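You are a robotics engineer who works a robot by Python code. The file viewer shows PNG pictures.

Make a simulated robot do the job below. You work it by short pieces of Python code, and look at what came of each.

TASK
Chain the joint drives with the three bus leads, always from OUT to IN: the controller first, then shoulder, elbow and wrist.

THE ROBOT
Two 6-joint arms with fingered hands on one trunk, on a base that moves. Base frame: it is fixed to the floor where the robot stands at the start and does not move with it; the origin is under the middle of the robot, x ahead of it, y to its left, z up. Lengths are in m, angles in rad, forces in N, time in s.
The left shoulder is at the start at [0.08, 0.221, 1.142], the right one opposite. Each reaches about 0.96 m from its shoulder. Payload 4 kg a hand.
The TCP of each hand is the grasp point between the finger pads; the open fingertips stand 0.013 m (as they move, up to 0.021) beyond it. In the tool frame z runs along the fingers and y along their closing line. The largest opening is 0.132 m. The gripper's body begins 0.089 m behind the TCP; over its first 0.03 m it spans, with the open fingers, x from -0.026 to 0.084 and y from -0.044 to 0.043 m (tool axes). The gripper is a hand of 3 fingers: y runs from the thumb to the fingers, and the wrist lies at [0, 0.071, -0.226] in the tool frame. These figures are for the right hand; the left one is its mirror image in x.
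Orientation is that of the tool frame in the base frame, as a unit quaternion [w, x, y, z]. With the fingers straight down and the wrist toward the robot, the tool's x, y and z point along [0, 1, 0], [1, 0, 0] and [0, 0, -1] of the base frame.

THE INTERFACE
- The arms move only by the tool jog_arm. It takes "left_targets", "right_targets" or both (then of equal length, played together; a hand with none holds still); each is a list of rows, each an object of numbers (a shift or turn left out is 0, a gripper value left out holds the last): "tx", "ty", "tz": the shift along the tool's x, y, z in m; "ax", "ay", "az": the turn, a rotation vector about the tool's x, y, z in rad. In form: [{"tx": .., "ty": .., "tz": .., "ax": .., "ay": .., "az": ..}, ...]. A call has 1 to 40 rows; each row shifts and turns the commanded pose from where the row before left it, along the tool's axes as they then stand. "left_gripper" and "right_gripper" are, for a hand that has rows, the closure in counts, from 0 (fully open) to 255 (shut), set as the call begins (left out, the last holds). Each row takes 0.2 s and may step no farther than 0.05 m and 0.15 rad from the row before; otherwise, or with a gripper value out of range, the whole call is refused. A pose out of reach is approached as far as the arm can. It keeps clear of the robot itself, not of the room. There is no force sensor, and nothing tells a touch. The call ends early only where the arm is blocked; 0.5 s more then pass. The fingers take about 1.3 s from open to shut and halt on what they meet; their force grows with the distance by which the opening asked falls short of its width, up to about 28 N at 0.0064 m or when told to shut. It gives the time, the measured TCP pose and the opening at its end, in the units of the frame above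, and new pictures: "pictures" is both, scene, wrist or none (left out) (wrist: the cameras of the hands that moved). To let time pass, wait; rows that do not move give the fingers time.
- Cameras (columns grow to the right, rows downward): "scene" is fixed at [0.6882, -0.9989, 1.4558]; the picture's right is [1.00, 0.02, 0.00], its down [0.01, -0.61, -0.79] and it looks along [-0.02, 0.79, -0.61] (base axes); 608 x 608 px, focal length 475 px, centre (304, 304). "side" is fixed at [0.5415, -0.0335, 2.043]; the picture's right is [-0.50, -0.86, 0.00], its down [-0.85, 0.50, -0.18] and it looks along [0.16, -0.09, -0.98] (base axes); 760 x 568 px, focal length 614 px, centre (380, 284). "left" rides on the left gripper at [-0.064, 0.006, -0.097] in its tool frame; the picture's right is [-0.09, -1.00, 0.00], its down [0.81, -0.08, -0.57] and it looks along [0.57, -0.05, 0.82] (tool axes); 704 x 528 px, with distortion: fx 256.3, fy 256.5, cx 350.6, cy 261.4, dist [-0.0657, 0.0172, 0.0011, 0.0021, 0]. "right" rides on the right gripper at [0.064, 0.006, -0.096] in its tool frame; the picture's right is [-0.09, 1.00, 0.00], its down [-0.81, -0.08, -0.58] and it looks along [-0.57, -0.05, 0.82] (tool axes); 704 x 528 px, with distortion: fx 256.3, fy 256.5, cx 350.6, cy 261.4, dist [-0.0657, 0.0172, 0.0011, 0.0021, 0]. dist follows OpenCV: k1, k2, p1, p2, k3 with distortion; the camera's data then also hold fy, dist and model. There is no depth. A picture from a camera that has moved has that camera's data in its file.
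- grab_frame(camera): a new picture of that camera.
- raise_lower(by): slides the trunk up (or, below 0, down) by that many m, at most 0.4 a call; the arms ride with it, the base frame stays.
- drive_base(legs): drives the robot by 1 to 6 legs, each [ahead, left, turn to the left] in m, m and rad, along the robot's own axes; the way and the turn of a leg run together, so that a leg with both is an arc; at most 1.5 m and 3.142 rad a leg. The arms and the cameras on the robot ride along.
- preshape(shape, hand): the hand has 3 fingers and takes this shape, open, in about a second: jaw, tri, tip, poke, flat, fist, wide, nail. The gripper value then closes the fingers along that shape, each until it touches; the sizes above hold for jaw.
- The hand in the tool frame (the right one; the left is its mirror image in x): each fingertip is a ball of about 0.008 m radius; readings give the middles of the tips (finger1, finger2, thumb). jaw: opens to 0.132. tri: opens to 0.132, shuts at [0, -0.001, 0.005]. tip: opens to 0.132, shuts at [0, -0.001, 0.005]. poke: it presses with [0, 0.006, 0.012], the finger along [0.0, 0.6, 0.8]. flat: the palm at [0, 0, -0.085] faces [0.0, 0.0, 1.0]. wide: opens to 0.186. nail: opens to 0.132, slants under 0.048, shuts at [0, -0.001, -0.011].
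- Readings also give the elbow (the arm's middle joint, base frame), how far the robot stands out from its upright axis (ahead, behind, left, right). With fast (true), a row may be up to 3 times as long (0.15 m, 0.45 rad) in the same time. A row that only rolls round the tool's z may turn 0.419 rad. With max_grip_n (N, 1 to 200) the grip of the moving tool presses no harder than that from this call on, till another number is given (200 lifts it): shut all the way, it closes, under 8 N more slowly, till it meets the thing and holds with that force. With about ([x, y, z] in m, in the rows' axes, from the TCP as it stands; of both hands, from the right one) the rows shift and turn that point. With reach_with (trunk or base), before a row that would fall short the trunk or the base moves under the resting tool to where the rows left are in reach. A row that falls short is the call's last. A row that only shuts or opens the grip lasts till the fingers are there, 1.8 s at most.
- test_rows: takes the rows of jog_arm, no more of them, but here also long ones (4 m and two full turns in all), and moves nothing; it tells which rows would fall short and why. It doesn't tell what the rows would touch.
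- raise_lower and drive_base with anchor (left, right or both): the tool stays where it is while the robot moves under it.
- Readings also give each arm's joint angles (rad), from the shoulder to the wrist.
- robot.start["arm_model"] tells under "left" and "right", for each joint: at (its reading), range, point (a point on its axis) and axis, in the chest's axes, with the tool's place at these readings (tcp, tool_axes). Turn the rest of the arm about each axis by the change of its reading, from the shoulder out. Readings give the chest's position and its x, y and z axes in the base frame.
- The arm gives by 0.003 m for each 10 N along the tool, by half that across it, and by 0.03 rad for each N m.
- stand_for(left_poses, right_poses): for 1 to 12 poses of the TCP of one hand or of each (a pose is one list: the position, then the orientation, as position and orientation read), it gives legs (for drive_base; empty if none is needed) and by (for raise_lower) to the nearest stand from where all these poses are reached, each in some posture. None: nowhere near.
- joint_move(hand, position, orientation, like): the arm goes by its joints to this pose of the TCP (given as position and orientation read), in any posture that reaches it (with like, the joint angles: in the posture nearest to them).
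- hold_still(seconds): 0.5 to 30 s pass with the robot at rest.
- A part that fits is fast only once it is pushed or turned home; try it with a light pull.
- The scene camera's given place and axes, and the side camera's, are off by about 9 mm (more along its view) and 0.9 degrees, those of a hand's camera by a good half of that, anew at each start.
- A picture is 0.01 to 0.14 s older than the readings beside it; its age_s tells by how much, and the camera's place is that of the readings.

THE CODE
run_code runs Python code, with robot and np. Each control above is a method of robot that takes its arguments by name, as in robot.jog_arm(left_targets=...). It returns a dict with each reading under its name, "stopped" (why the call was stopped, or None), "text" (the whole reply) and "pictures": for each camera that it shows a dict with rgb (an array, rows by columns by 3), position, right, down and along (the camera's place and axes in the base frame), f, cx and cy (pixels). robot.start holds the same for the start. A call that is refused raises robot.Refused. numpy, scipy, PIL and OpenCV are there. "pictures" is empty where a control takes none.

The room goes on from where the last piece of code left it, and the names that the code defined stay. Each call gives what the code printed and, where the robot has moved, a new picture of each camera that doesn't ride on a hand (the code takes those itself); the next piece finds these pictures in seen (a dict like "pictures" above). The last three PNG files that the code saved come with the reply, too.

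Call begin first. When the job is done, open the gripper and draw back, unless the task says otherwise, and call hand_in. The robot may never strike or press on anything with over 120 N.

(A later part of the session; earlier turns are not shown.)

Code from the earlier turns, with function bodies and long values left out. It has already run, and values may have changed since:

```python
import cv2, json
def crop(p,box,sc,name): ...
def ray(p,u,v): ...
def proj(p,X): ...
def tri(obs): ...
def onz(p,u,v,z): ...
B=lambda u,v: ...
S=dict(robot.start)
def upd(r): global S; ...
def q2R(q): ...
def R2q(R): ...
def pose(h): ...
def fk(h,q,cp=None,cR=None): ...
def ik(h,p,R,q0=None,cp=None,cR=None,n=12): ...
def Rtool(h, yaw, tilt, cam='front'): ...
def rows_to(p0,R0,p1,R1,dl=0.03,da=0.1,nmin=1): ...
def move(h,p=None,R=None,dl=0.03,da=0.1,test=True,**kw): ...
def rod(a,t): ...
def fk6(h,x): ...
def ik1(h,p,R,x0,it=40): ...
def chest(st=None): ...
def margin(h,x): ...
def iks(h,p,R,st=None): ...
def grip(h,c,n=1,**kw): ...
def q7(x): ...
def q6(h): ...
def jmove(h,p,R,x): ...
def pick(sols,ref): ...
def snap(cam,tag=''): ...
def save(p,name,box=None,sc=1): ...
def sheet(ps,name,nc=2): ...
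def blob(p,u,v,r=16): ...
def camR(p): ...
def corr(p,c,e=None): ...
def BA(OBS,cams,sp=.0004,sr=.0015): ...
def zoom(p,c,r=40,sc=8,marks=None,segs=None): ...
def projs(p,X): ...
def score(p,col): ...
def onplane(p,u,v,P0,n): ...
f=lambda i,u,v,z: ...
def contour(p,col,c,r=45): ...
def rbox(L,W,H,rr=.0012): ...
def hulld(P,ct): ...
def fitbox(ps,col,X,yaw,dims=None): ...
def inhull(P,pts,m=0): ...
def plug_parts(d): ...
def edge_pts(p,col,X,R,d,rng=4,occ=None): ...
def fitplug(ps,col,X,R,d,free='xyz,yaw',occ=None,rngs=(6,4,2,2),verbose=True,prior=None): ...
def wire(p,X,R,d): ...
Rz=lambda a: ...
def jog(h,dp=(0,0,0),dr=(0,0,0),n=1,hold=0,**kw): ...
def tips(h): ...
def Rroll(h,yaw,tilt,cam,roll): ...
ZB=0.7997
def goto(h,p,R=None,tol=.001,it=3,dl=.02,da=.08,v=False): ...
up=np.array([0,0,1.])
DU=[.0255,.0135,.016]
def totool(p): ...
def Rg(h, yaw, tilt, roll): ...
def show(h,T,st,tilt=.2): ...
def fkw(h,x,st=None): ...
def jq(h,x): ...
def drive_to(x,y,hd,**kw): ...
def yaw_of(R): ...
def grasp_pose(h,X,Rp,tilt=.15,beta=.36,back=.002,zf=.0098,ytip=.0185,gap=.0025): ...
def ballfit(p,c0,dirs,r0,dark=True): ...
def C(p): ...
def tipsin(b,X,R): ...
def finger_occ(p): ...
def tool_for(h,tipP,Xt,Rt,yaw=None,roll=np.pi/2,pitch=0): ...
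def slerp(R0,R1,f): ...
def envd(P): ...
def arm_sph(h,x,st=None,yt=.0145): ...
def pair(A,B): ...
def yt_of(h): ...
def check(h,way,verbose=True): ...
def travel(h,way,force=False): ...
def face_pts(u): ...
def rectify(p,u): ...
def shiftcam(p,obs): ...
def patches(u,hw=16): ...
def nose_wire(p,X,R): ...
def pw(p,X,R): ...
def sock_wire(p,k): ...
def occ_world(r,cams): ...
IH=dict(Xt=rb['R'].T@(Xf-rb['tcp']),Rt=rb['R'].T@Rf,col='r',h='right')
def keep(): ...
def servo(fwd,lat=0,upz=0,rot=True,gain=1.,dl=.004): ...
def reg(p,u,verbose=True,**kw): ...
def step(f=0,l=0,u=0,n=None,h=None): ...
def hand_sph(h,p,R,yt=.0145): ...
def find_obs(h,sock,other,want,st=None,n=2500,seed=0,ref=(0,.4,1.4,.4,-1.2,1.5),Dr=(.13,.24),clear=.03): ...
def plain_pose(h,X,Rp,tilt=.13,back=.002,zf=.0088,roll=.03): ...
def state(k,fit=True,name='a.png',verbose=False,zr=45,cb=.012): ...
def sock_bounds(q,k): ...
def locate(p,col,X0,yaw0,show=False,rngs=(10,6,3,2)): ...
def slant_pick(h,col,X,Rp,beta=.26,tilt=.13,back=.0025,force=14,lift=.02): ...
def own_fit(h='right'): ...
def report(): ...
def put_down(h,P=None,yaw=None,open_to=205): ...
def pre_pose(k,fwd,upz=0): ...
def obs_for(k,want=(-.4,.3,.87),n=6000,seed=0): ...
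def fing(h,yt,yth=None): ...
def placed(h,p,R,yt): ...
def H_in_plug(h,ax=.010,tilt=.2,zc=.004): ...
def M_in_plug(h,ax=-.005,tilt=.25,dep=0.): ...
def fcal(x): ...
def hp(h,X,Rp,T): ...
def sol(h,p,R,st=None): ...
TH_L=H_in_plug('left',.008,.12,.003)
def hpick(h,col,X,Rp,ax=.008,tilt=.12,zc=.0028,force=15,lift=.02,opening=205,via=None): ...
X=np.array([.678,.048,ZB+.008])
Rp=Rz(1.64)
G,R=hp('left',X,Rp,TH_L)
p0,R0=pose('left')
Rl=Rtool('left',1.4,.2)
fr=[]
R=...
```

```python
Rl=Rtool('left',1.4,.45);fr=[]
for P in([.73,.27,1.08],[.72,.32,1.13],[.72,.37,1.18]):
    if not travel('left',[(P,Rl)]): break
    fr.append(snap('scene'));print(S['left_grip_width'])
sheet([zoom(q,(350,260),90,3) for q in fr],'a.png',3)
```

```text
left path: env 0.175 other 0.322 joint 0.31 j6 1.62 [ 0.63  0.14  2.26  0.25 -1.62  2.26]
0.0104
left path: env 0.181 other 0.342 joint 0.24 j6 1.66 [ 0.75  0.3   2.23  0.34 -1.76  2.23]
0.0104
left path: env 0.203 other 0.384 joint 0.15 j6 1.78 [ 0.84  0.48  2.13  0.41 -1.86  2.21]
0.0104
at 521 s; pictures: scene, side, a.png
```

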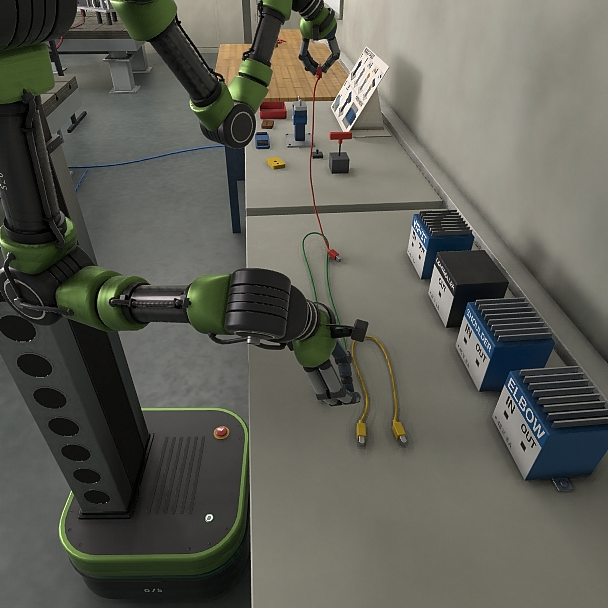

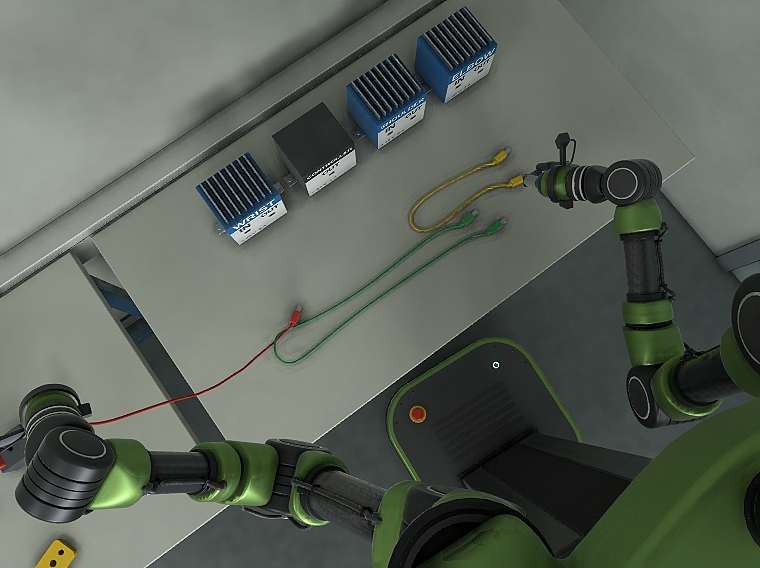

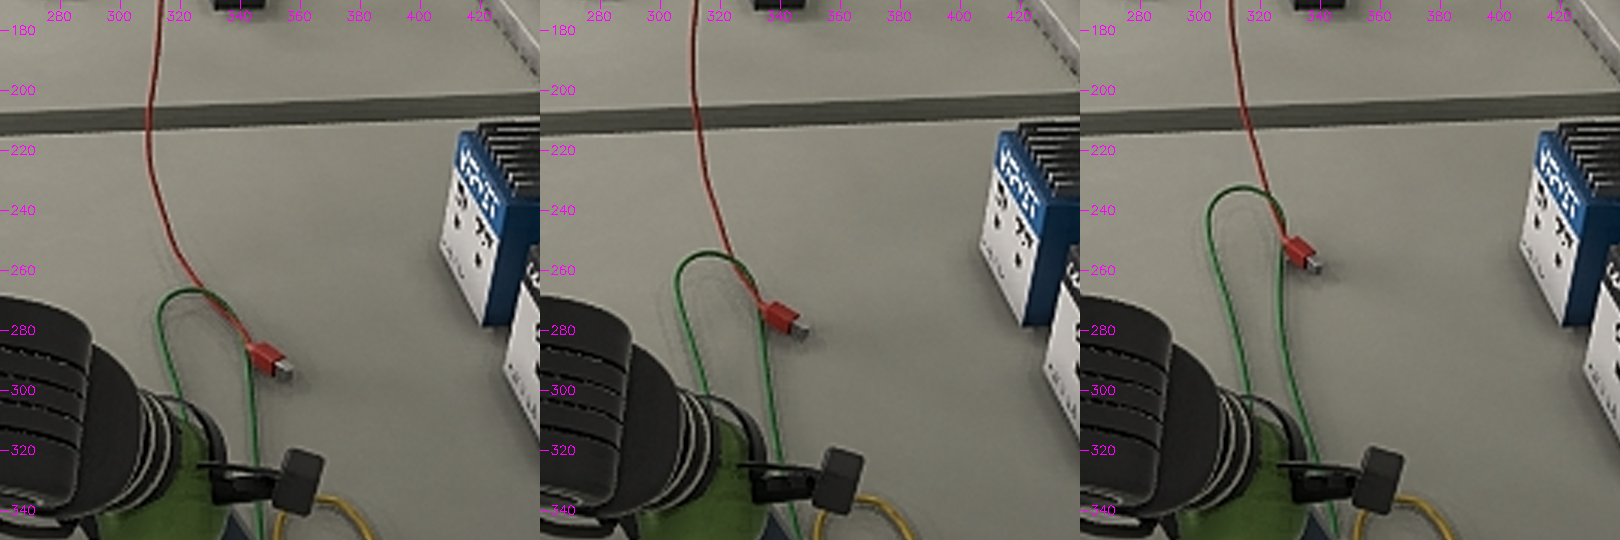

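```python
p0,R0=pose('left');travel('left',[([.75,.20,1.13],Rtool('left',1.2,.6))])
upd(robot.raise_lower(by=0.15));fr=[snap('scene')]
for P in([.76,.10,1.33],[.76,.08,1.39]):
    if not travel('left',[(P,Rtool('left',1.2,.9))]): break
    upd(robot.hold_still(seconds=.7));fr.append(snap('scene'));print(S['left_grip_width'])
sheet([zoom(q,(340,230),90,3) for q in fr],'a.png',3)
```

```text
left path: env 0.175 other 0.309 joint 0.13 j6 1.67 [ 0.43  0.11  2.43  0.18 -1.67  2.19]
left path: env 0.319 other 0.268 joint 0.01 j6 1.56 [-0.07  0.04  2.55 -0.37 -1.56  2.26]
NOT MOVED
at 527 s; pictures: scene, side, a.png
```

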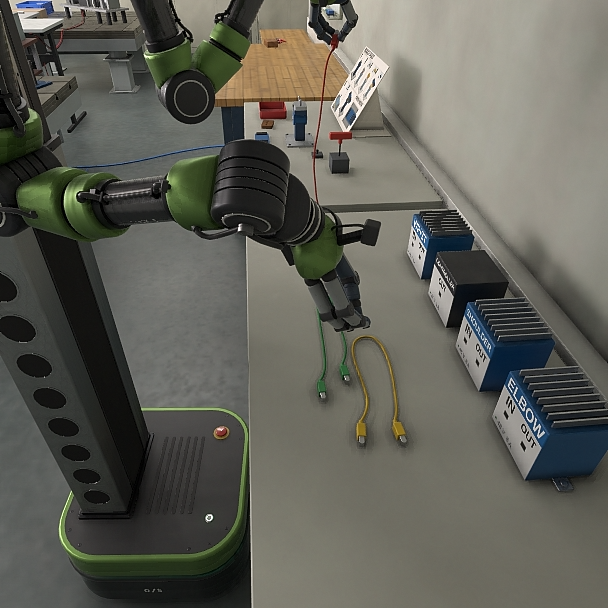

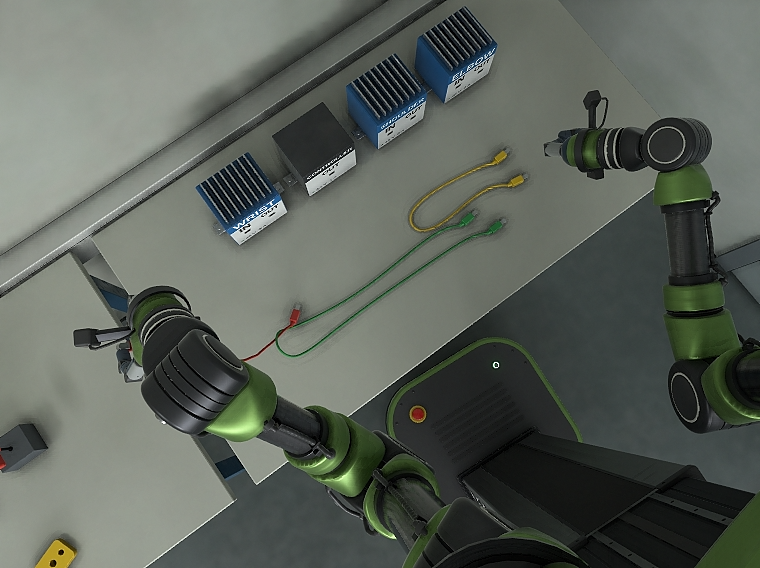

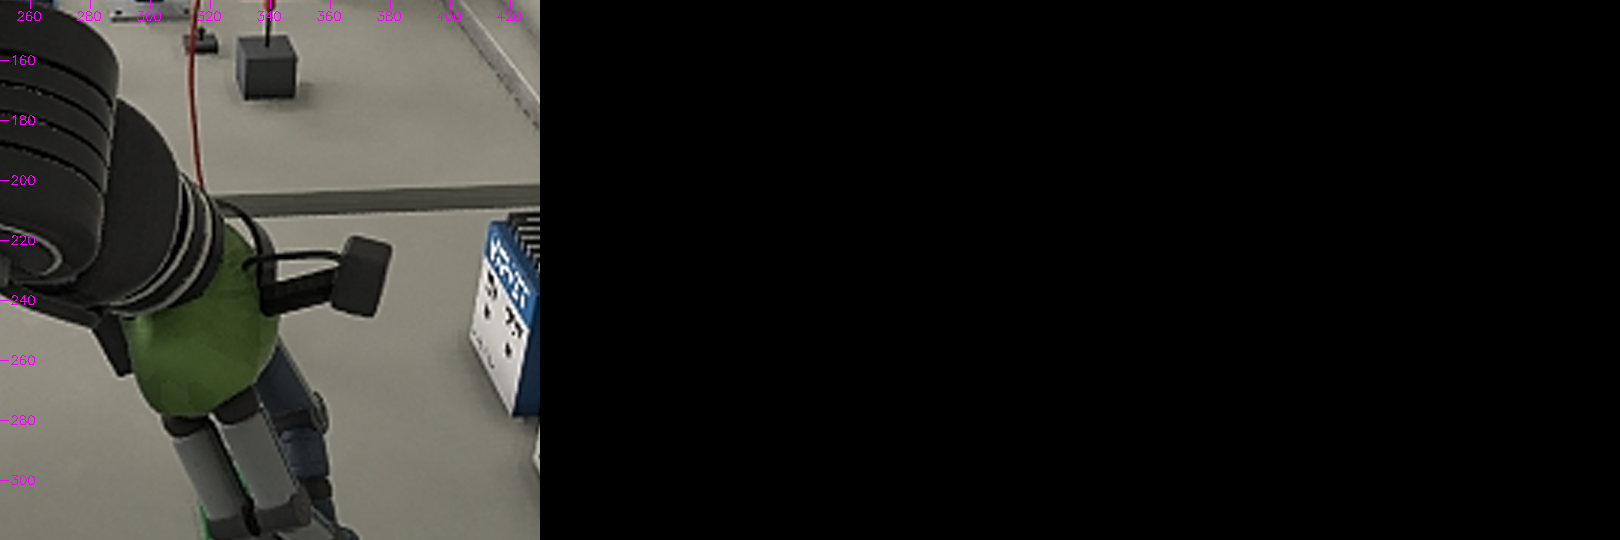

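```python
fr=[]
for P in([.82,.17,1.32],[.83,.15,1.37],[.83,.14,1.42]):
    if not travel('left',[(P,Rtool('left',1.0,.9))]): break
    upd(robot.hold_still(seconds=.7));fr.append(snap('side'));print(S['left_grip_width'])
sheet([zoom(q,(300,310),90,3) for q in fr],'a.png',3)
save(snap('left'),'b.png')
```

```text
left path: env 0.270 other 0.299 joint 0.13 j6 1.45 [ 0.26  0.12  2.4   0.09 -1.45  1.98]
0.0103
left path: env 0.262 other 0.305 joint 0.13 j6 1.50 [ 0.19  0.26  2.43  0.03 -1.62  2.03]
0.0103
left path: env 0.262 other 0.332 joint 0.11 j6 1.68 [ 0.16  0.4   2.46  0.   -1.79  2.04]
0.0103
at 535 s; pictures: scene, side, a.png, b.png
```

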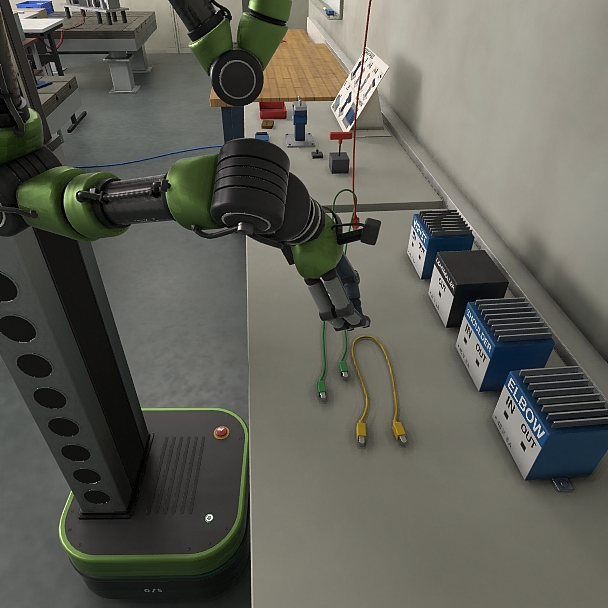

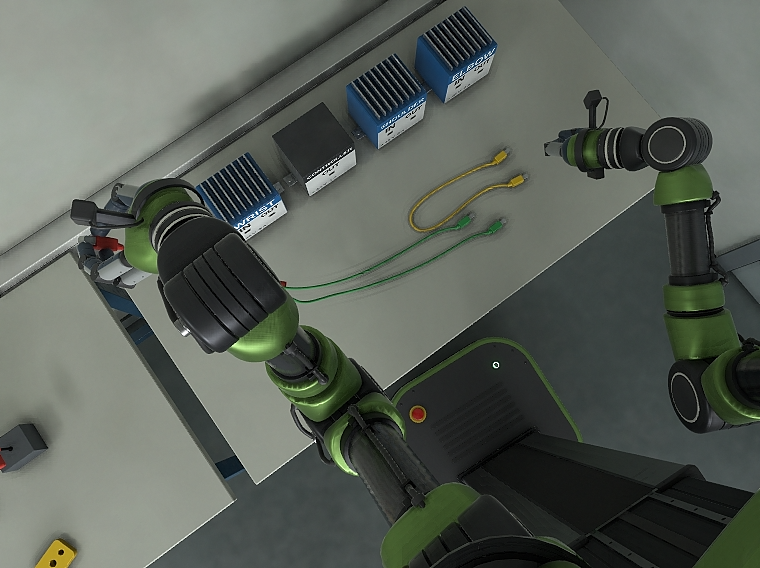

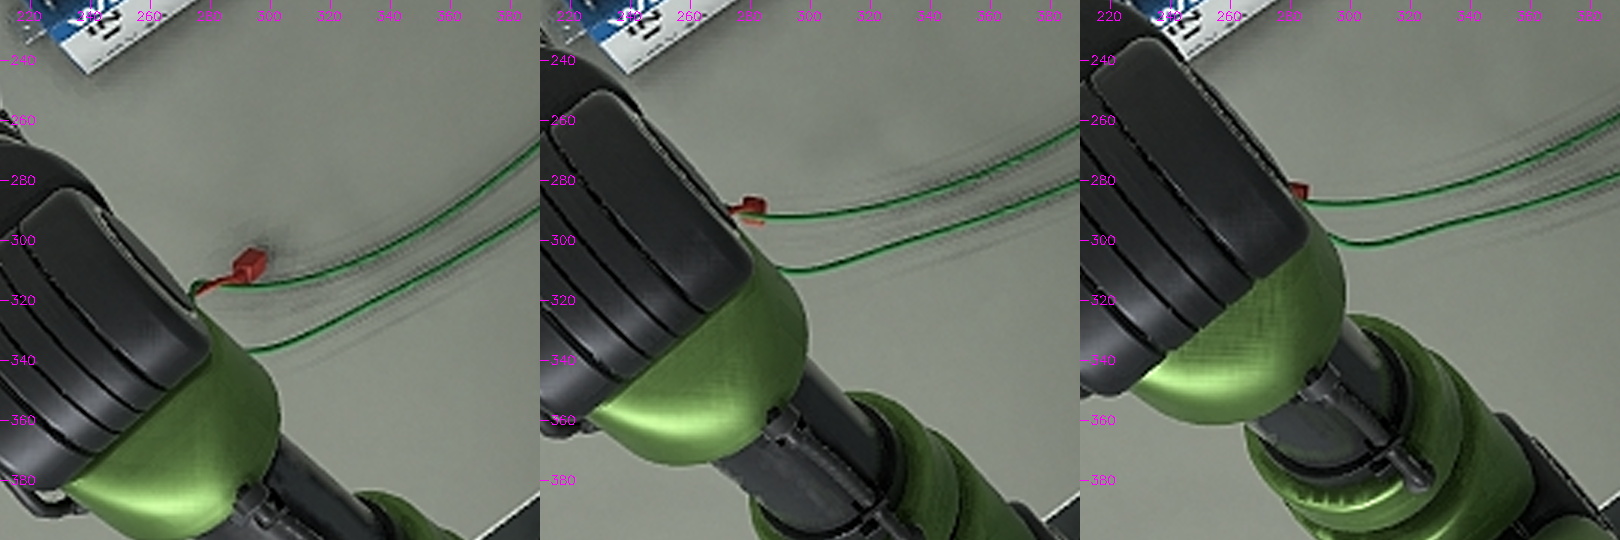

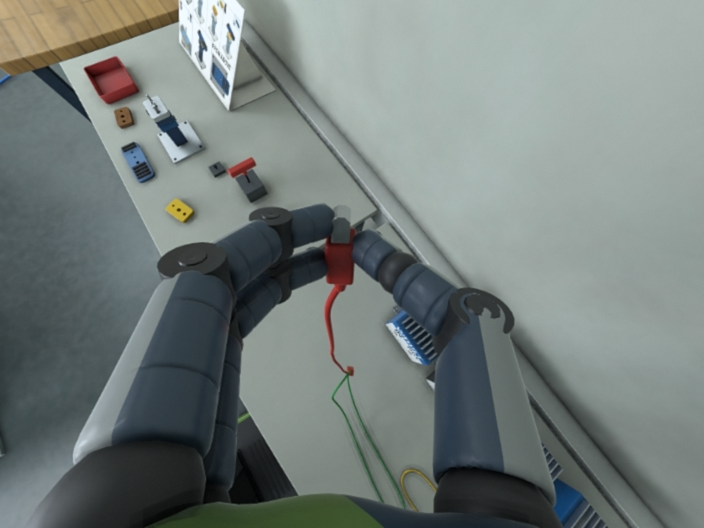

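```python
Rr=Rtool('right',.5,1.2);print(sol('right',np.array([.80,-.17,.98]),Rr))
p0,R0=pose('right')
travel('right',[([.82,-.35,1.02],slerp(R0,Rr,.5)),([.82,-.14,.98],Rr)]);upd(robot.hold_still(seconds=.5))
q=C(snap('right'));save(q,'a.png',sc=1.5);sp=snap('scene')
sheet([zoom(sp,(350,210),40,8),zoom(q,np.clip(proj(q,[.8,.05,.92]),40,480),80,4)],'b.png')
```

```text
[-0.4417 -0.1398  1.423   1.4652 -0.7324  0.126 ]
right path: env 0.156 other 0.210 joint 0.45 j6 0.68 [-0.5  -0.05  1.34  1.48 -0.68  0.13]
at 543 s; pictures: scene, side, a.png, b.png
```

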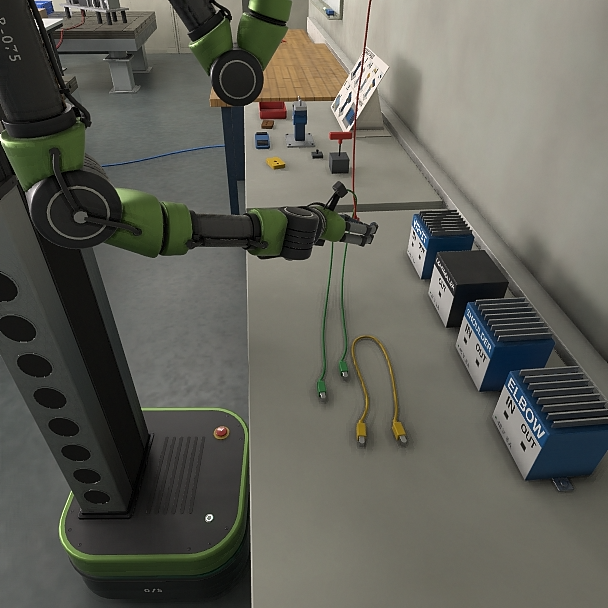

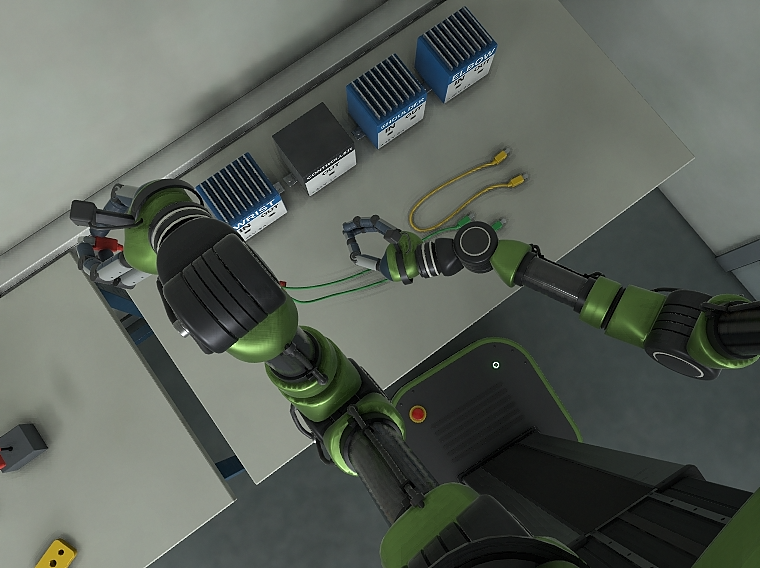

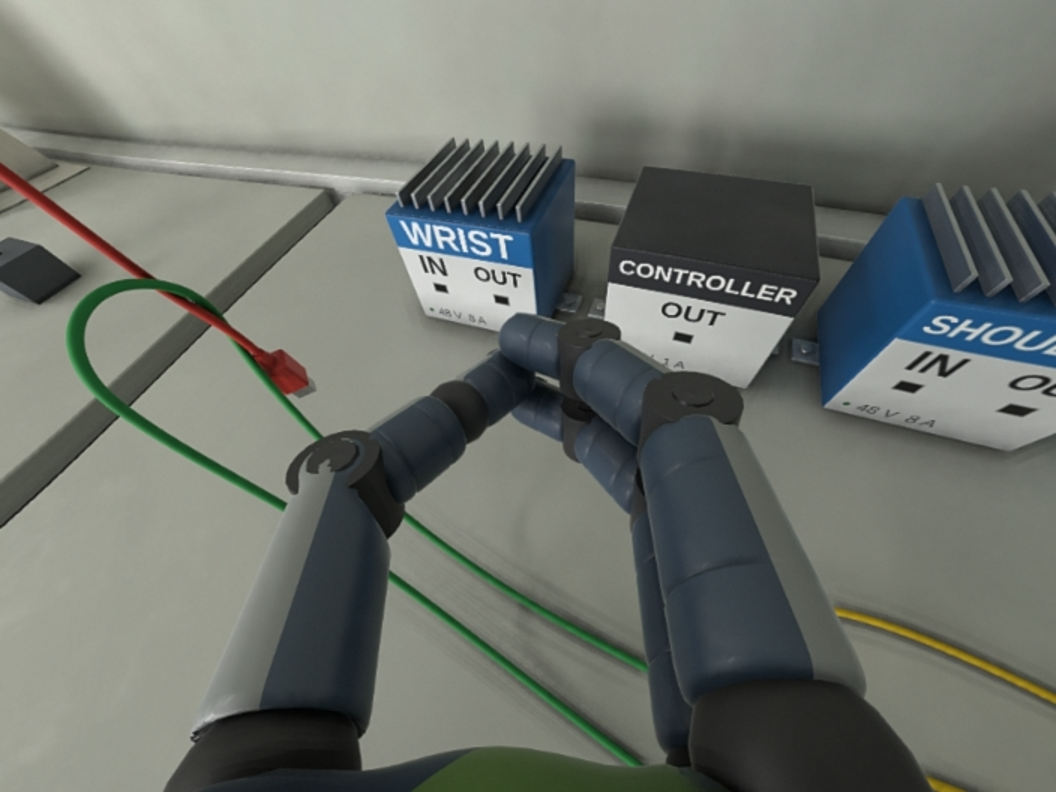

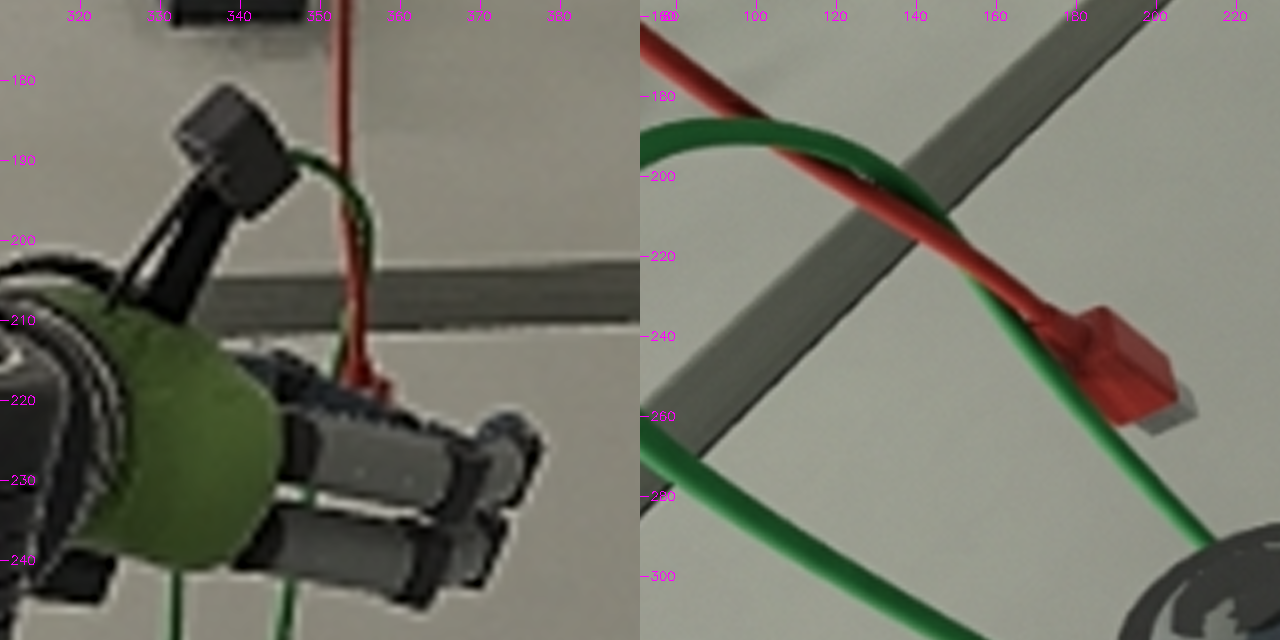

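```python
print('cross',tri([(sp,352.8,193),(q,103,190)]));print('plug',tri([(sp,356.5,222),(q,192,247)]))
def cable_pts(p,col,th=12):
    s_=score(p,col);a_=p['rgb'].astype(float)
    m=s_>th
    if col=='g': m&=(a_[...,2]>a_[...,0]*.95)
    v,u=np.nonzero(m);return np.c_[u,v]
lq=C(snap('left'));sd2=snap('side')
from scipy.spatial import cKDTree
Tl=cKDTree(cable_pts(lq,'g',6))
for u,v in((100,190),(70,193),(50,212),(49,235),(62,262),(100,290),(150,318),(187,338),(300,405),(400,485),(170,243),(210,289),(330,385),(425,443)):
    o_,d_=ray(q,u,v);t=np.arange(.08,.45,.001);P=o_+t[:,None]*d_;P=P[P[:,2]>ZB-.005];dd=Tl.query(projs(lq,P))[0]
    k=[i for i in range(1,len(dd)-1) if dd[i]<.8 and dd[i]<=dd[max(0,i-8):i+8].min()]
    print((u,v),[P[i].round(3).tolist() for i in k[:3]])
```

```text
cross (array([ 0.7558, -0.2154,  1.0959]), [0.0074, 0.0074])
plug (array([ 0.7858, -0.0621,  0.9708]), [0.0065, 0.0065])
(100, 190) [[0.777, -0.094, 1.035], [0.778, -0.086, 1.031], [0.781, -0.07, 1.024]]
(70, 193) [[0.776, -0.05, 1.021], [0.777, -0.042, 1.017], [0.778, -0.03, 1.013]]
(50, 212) [[0.769, 0.009, 0.995]]
(49, 235) [[0.761, -0.067, 1.021], [0.76, -0.05, 1.014], [0.76, -0.036, 1.008]]
(62, 262) [[0.757, -0.092, 1.026], [0.756, -0.072, 1.015], [0.755, -0.062, 1.01]]
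(100, 290) [[0.756, -0.096, 1.015], [0.755, -0.086, 1.008], [0.754, -0.068, 0.996]]
(150, 318) [[0.756, -0.098, 0.997], [0.755, -0.09, 0.989], [0.754, -0.078, 0.978]]
(187, 338) [[0.755, -0.097, 0.973], [0.755, -0.091, 0.966], [0.754, -0.085, 0.959]]
(300, 405) []
(400, 485) []
(170, 243) [[0.778, -0.099, 1.012], [0.78, -0.087, 1.004], [0.783, -0.072, 0.992]]
(210, 289) [[0.774, -0.111, 0.996], [0.775, -0.104, 0.989], [0.777, -0.09, 0.974]]
(330, 385) [[0.77, -0.148, 0.912], [0.771, -0.146, 0.902], [0.771, -0.144, 0.891]]
(425, 443) [[0.768, -0.208, 0.9], [0.769, -0.21, 0.888], [0.769, -0.213, 0.869]]
at 545 s; pictures: none, as the robot has not moved
```

```python
import inspect
ps=[snap(c) for c in ['scene','side','left','right']]
for p,c in zip(ps,['scene','side','left','right']):
    print(c, type(p), list(p.keys()) if isinstance(p,dict) else None)
print(IH)
```

```text
scene <class 'dict'> ['position', 'right', 'down', 'along', 'f', 'cx', 'cy', 'age_s', 'rgb', 'cam', 'tag', 'id']
side <class 'dict'> ['position', 'right', 'down', 'along', 'f', 'cx', 'cy', 'age_s', 'rgb', 'cam', 'tag', 'id']
left <class 'dict'> ['position', 'right', 'down', 'along', 'f', 'cx', 'cy', 'fy', 'dist', 'model', 'age_s', 'rgb', 'cam', 'tag', 'tcp', 'R', 'tips', 'id']
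right <class 'dict'> ['position', 'right', 'down', 'along', 'f', 'cx', 'cy', 'fy', 'dist', 'model', 'age_s', 'rgb', 'cam', 'tag', 'tcp', 'R', 'tips', 'id']
{'Xt': array([0.0077, 0.002 , 0.0079]), 'Rt': array([[-0.9913,  0.0558,  0.1192],
       [ 0.0571,  0.9983,  0.0076],
       [-0.1186,  0.0144, -0.9928]]), 'col': 'r', 'h': 'left', 'roll': np.float64(1.5446163880149817)}
at 548 s; pictures: none, as the robot has not moved
```

```python
save(ps[0],'a.png',sc=2);save(ps[1],'b.png',sc=2);sheet([ps[2]['rgb'],ps[3]['rgb']],'c.png',2)
```

```text
at 548 s; pictures: a.png, b.png, c.png
```

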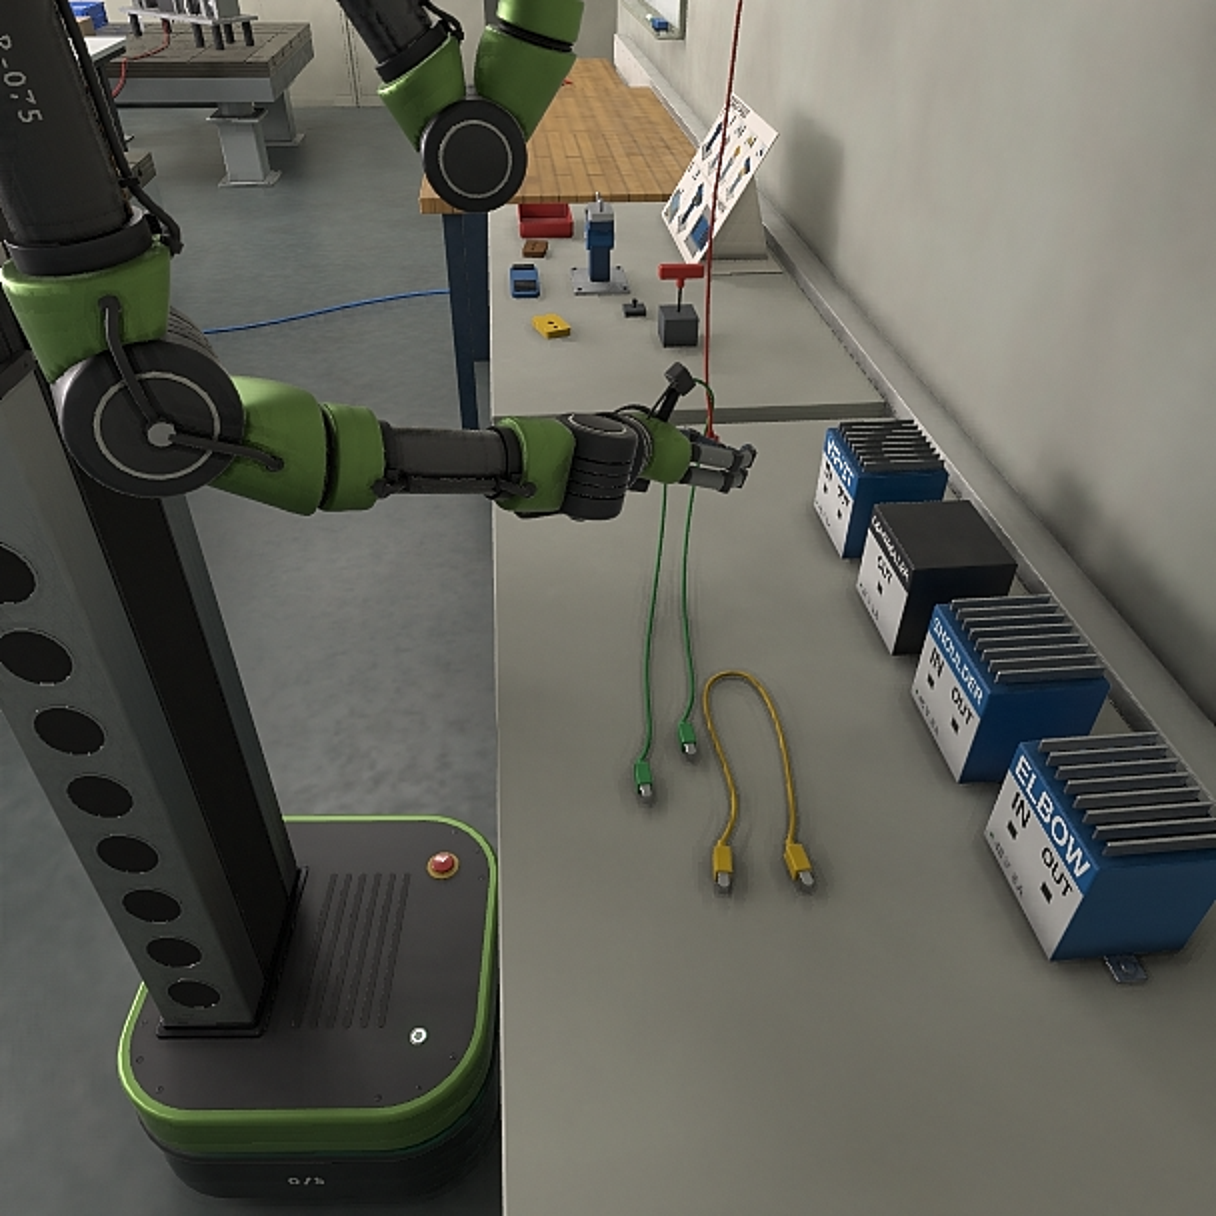

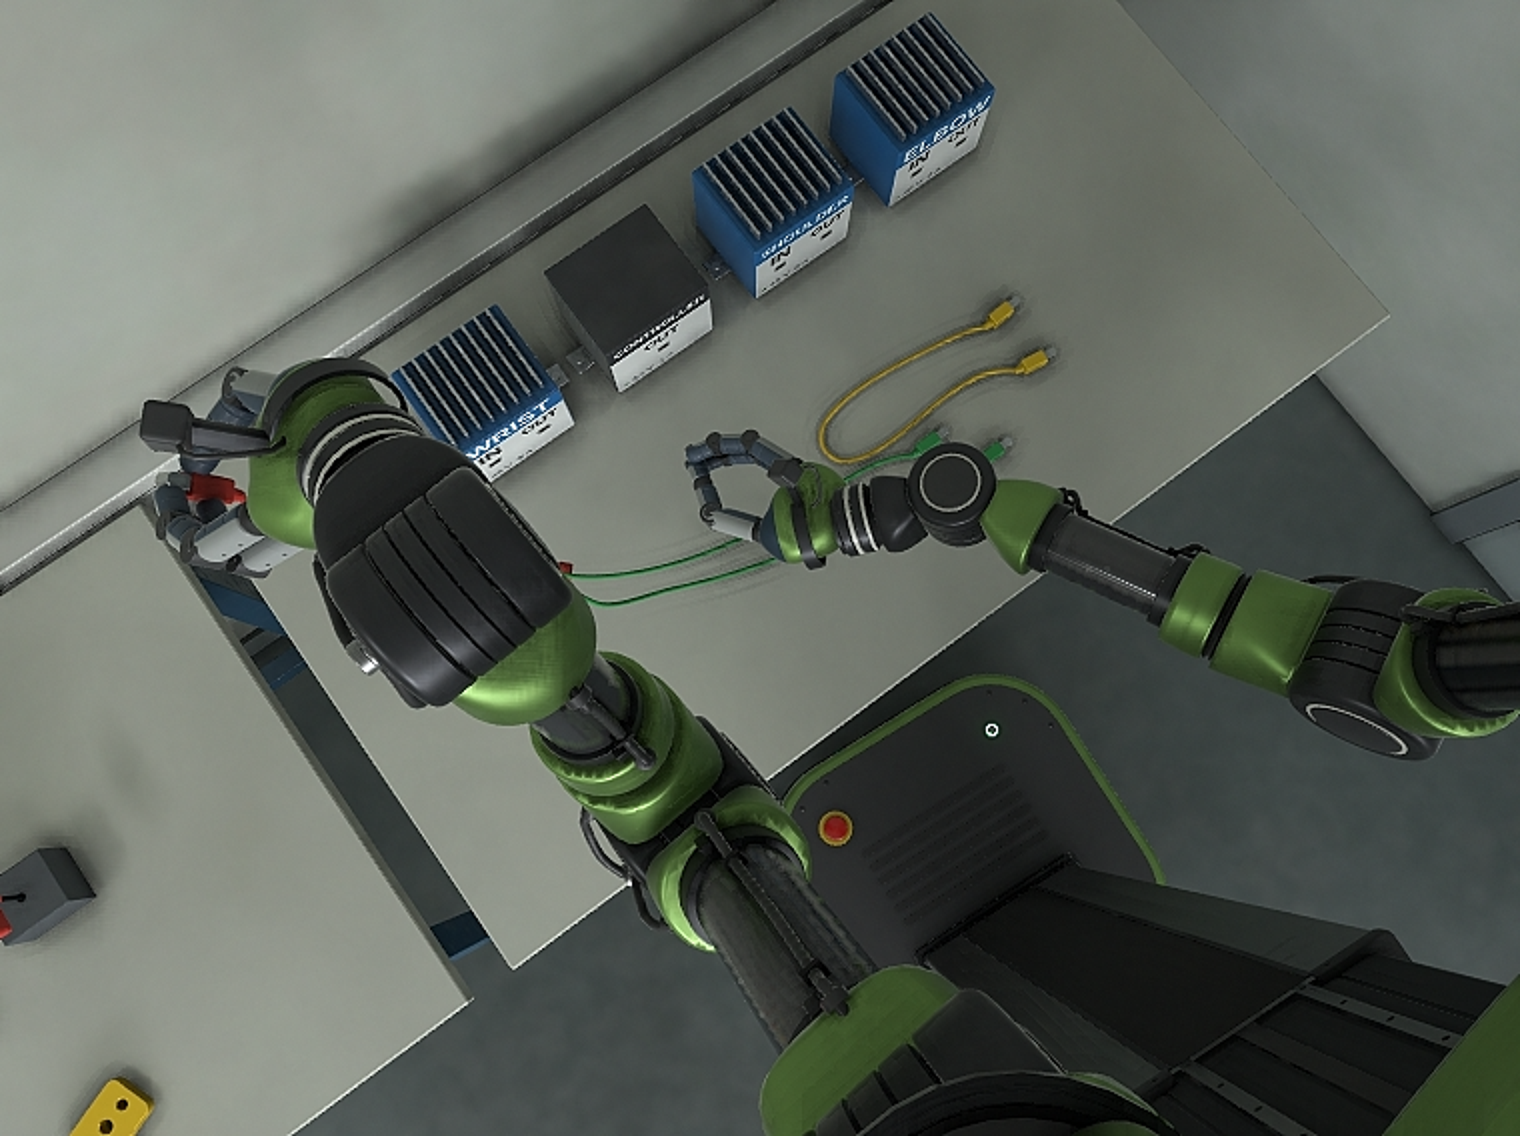

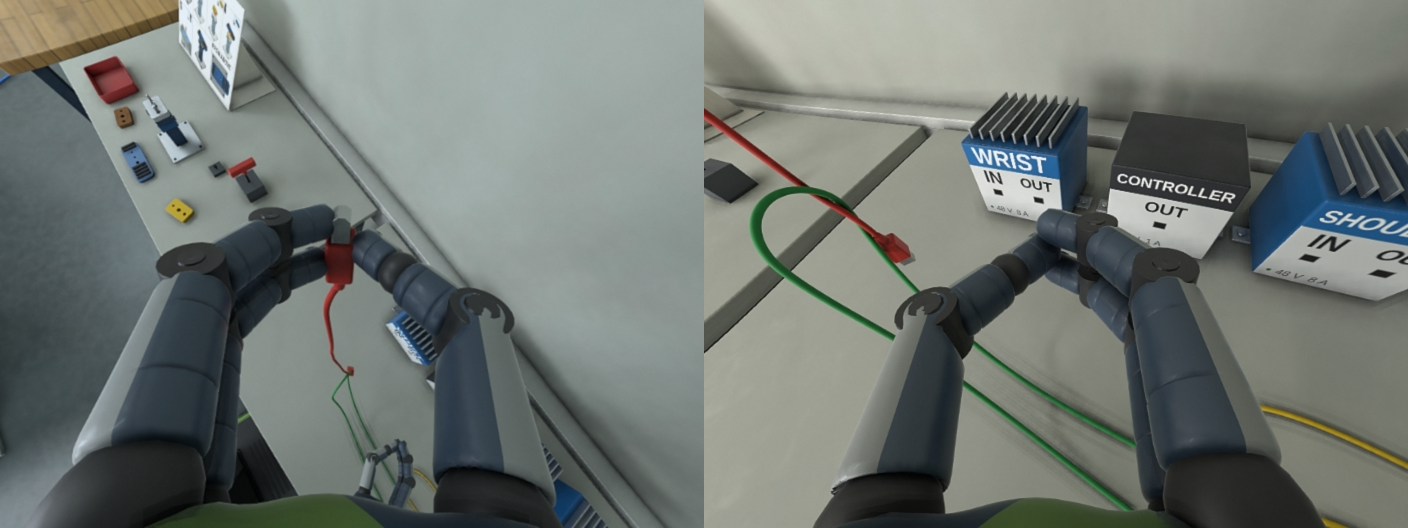

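```python
sheet([zoom(ps[3],(150,225),70,6),zoom(ps[2],(345,385),70,6)],'a.png',2)
sheet([zoom(ps[0],(345,210),50,8),zoom(ps[1],(290,285),50,8)],'b.png',2)
```

```text
at 548 s; pictures: a.png, b.png
```

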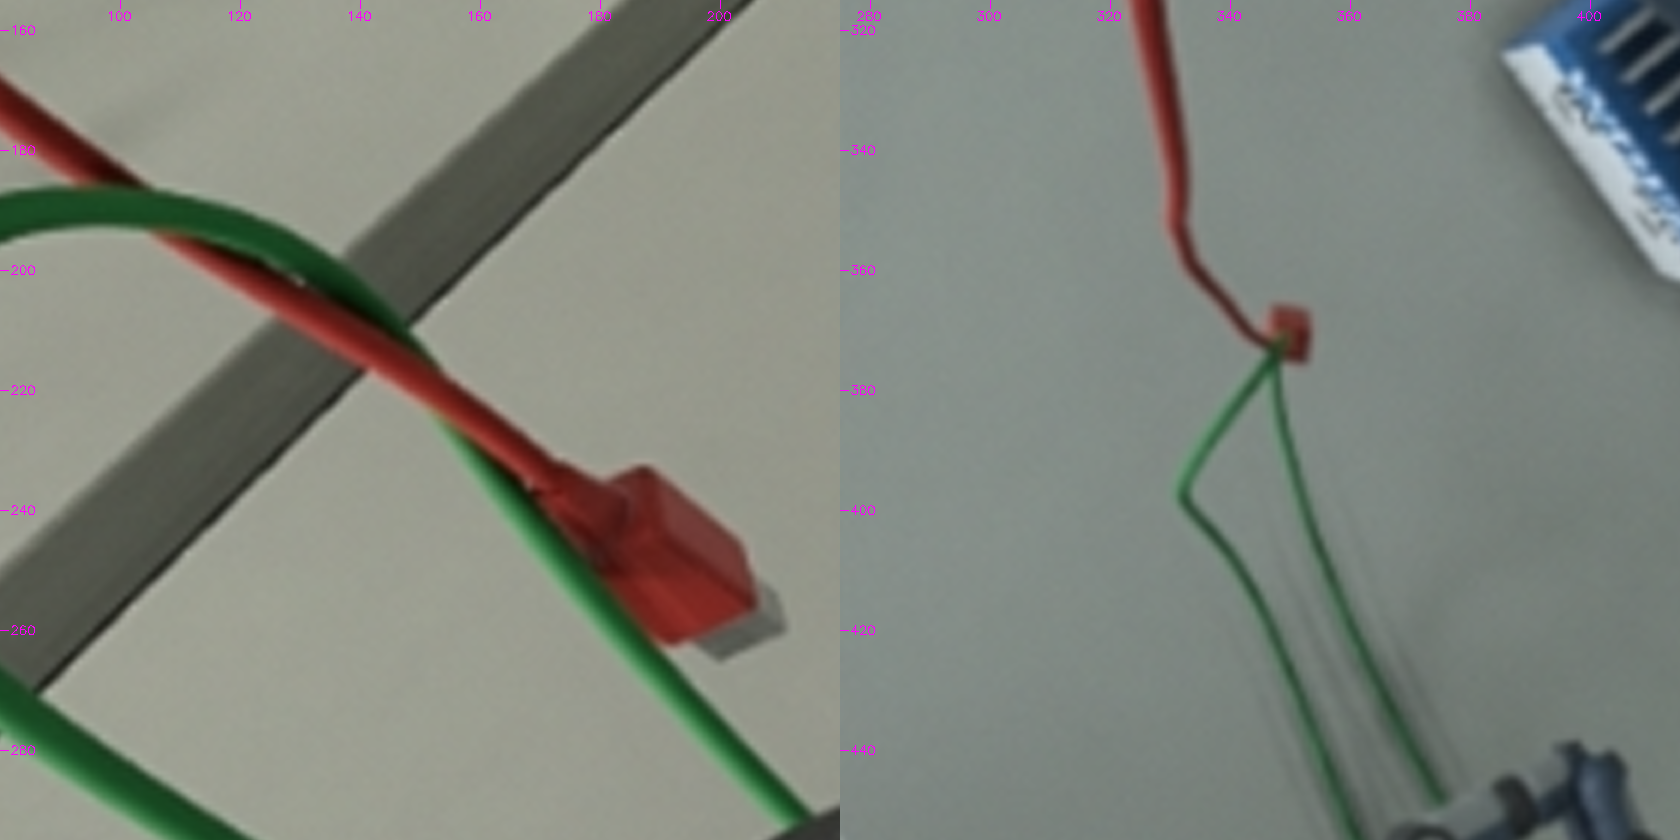

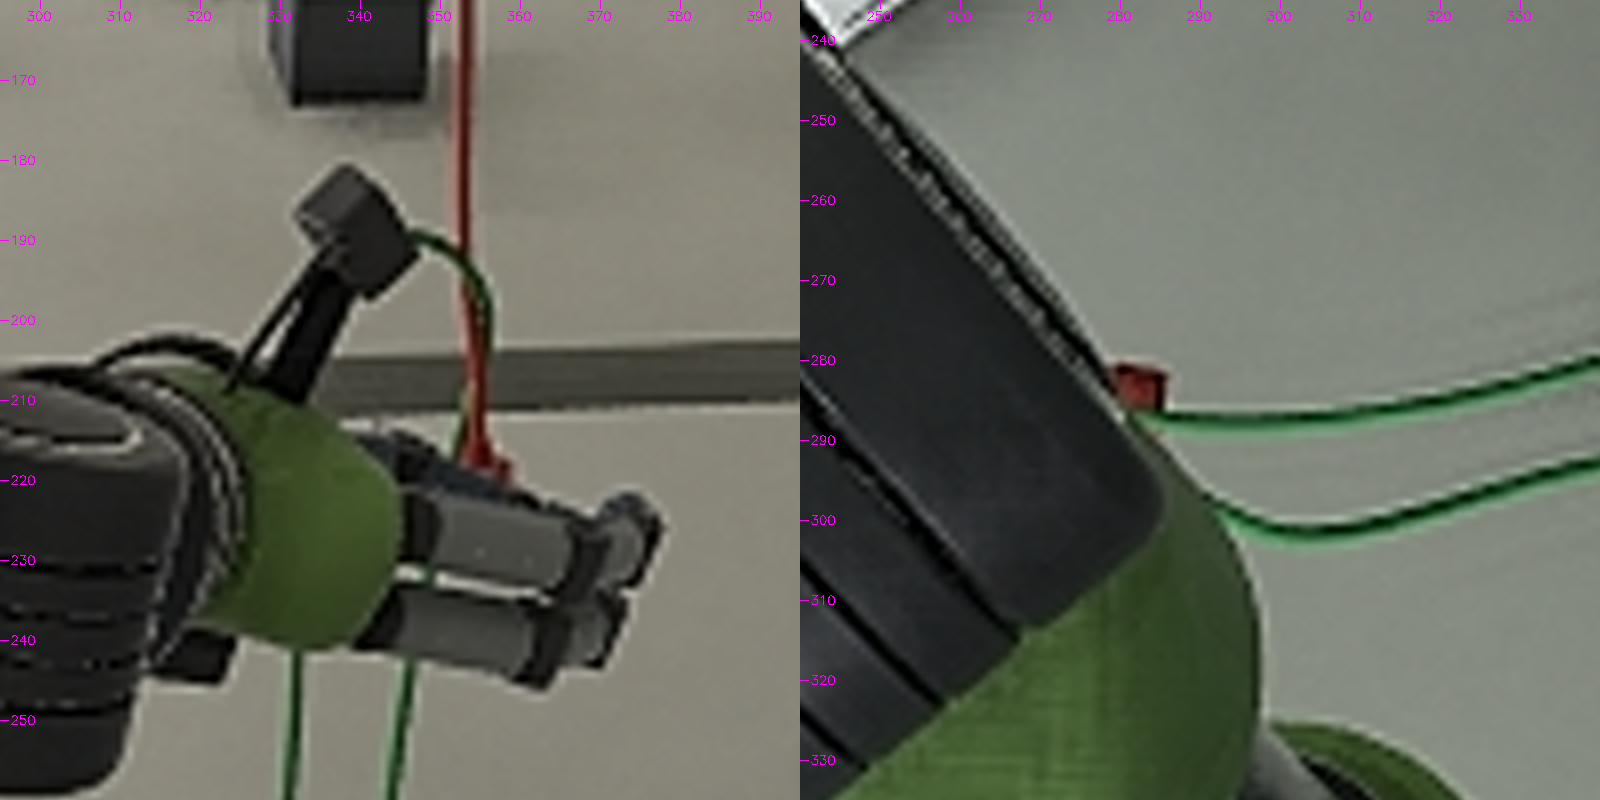

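```python
L_,R_=C(ps[2]),C(ps[3])
print(tri([(R_,150,215),(L_,348,372),(ps[0],355,203)]))
print(tri([(R_,192,247),(L_,350,370),(ps[0],356,221),(ps[1],282,283)]))
print(tri([(R_,58,225),(L_,332,398)]))
def trace(p,col):
    im=p['rgb'].astype(float);r,g,b=im[...,0],im[...,1],im[...,2]
    return (g>r*1.5)&(g>b*1.25)&(g>40)
# dense match of the green between left and right cams
mL,mR=trace(L_,'g'),trace(R_,'g')
vs,us=np.nonzero(mR);dt=cv2.distanceTransform((~mL).astype(np.uint8),cv2.DIST_L2,3)
for (u,v) in [(100,190),(55,215),(75,265),(130,310),(185,340),(280,400),(350,450),(420,495),(190,262),(210,285),(290,360),(360,405),(425,440)]:
    o,d=ray(R_,u,v);ts=np.arange(.08,.45,.001);P=o+ts[:,None]*d;P=P[P[:,2]>ZB];q=projs(L_,P);ok=(q[:,0]>0)&(q[:,0]<703)&(q[:,1]>0)&(q[:,1]<490)
    e=np.full(len(P),99.);e[ok]=dt[q[ok,1].round().astype(int),q[ok,0].round().astype(int)]
    idx=np.nonzero(e<.5)[0];grp=np.split(idx,np.nonzero(np.diff(idx)>2)[0]+1) if len(idx) else []
    print((u,v),[P[g_].mean(0).round(3).tolist() for g_ in grp])
print(pose('right'),pose('left'))
```

```text
(array([0.7959, 0.0219, 0.963 ]), [0.0127, 0.0057, 0.0166])
(array([0.8041, 0.0167, 0.922 ]), [0.011, 0.0034, 0.0185, 0.0102])
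(array([0.7587, 0.0018, 0.9926]), [0.0069, 0.0069])
(100, 190) [[0.779, -0.08, 1.029], [0.779, -0.077, 1.028], [0.78, -0.073, 1.026], [0.795, 0.021, 0.985]]
(55, 215) [[0.769, 0.013, 0.991]]
(75, 265) [[0.757, -0.075, 1.014], [0.757, -0.071, 1.012], [0.757, -0.069, 1.01], [0.757, -0.064, 1.008], [0.756, -0.057, 1.004], [0.754, -0.015, 0.98], [0.753, 0.001, 0.971]]
(130, 310) [[0.754, -0.093, 1.001], [0.754, -0.086, 0.995], [0.753, -0.079, 0.99], [0.746, -0.011, 0.933]]
(185, 340) [[0.752, -0.082, 0.956], [0.752, -0.075, 0.948], [0.751, -0.071, 0.943], [0.746, -0.016, 0.878]]
(280, 400) [[0.742, -0.09, 0.806]]
(350, 450) []
(420, 495) []
(190, 262) [[0.779, -0.096, 0.999], [0.779, -0.092, 0.995]]
(210, 285) [[0.777, -0.097, 0.984], [0.778, -0.093, 0.979], [0.795, 0.004, 0.875]]
(290, 360) [[0.773, -0.105, 0.876], [0.774, -0.102, 0.869], [0.774, -0.099, 0.861], [0.775, -0.096, 0.853]]
(360, 405) [[0.771, -0.165, 0.867], [0.771, -0.163, 0.847], [0.772, -0.162, 0.837]]
(425, 440) [[0.771, -0.214, 0.854], [0.772, -0.216, 0.842]]
(array([ 0.8197, -0.1416,  0.9775]), array([[ 0.3179,  0.4798,  0.8178],
       [ 0.1758, -0.8774,  0.4464],
       [ 0.9317,  0.0019, -0.3633]])) (array([0.8283, 0.1384, 1.4179]), array([[-0.3379, -0.8389,  0.4266],
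       [-0.5224,  0.5442,  0.6564],
       [-0.7828, -0.001 , -0.6222]]))
at 548 s; pictures: none, as the robot has not moved
```

```python
R=Rtool('right',1.35,1.3)
grip('right',170,max_grip_n=200)
print(travel('right',[((.80,-.08,1.06),R),((.803,.055,1.05),R)]))
a=snap('right');s=snap('scene');l=snap('left')
sheet([a,l],'a.png');save(s,'b.png',(250,100,450,350),4)
```

```text
right path: env 0.145 other 0.157 joint 0.34 j6 0.79 [-0.56  0.57  0.61  1.41 -1.41 -0.19]
True
at 556 s; pictures: scene, side, a.png, b.png
```

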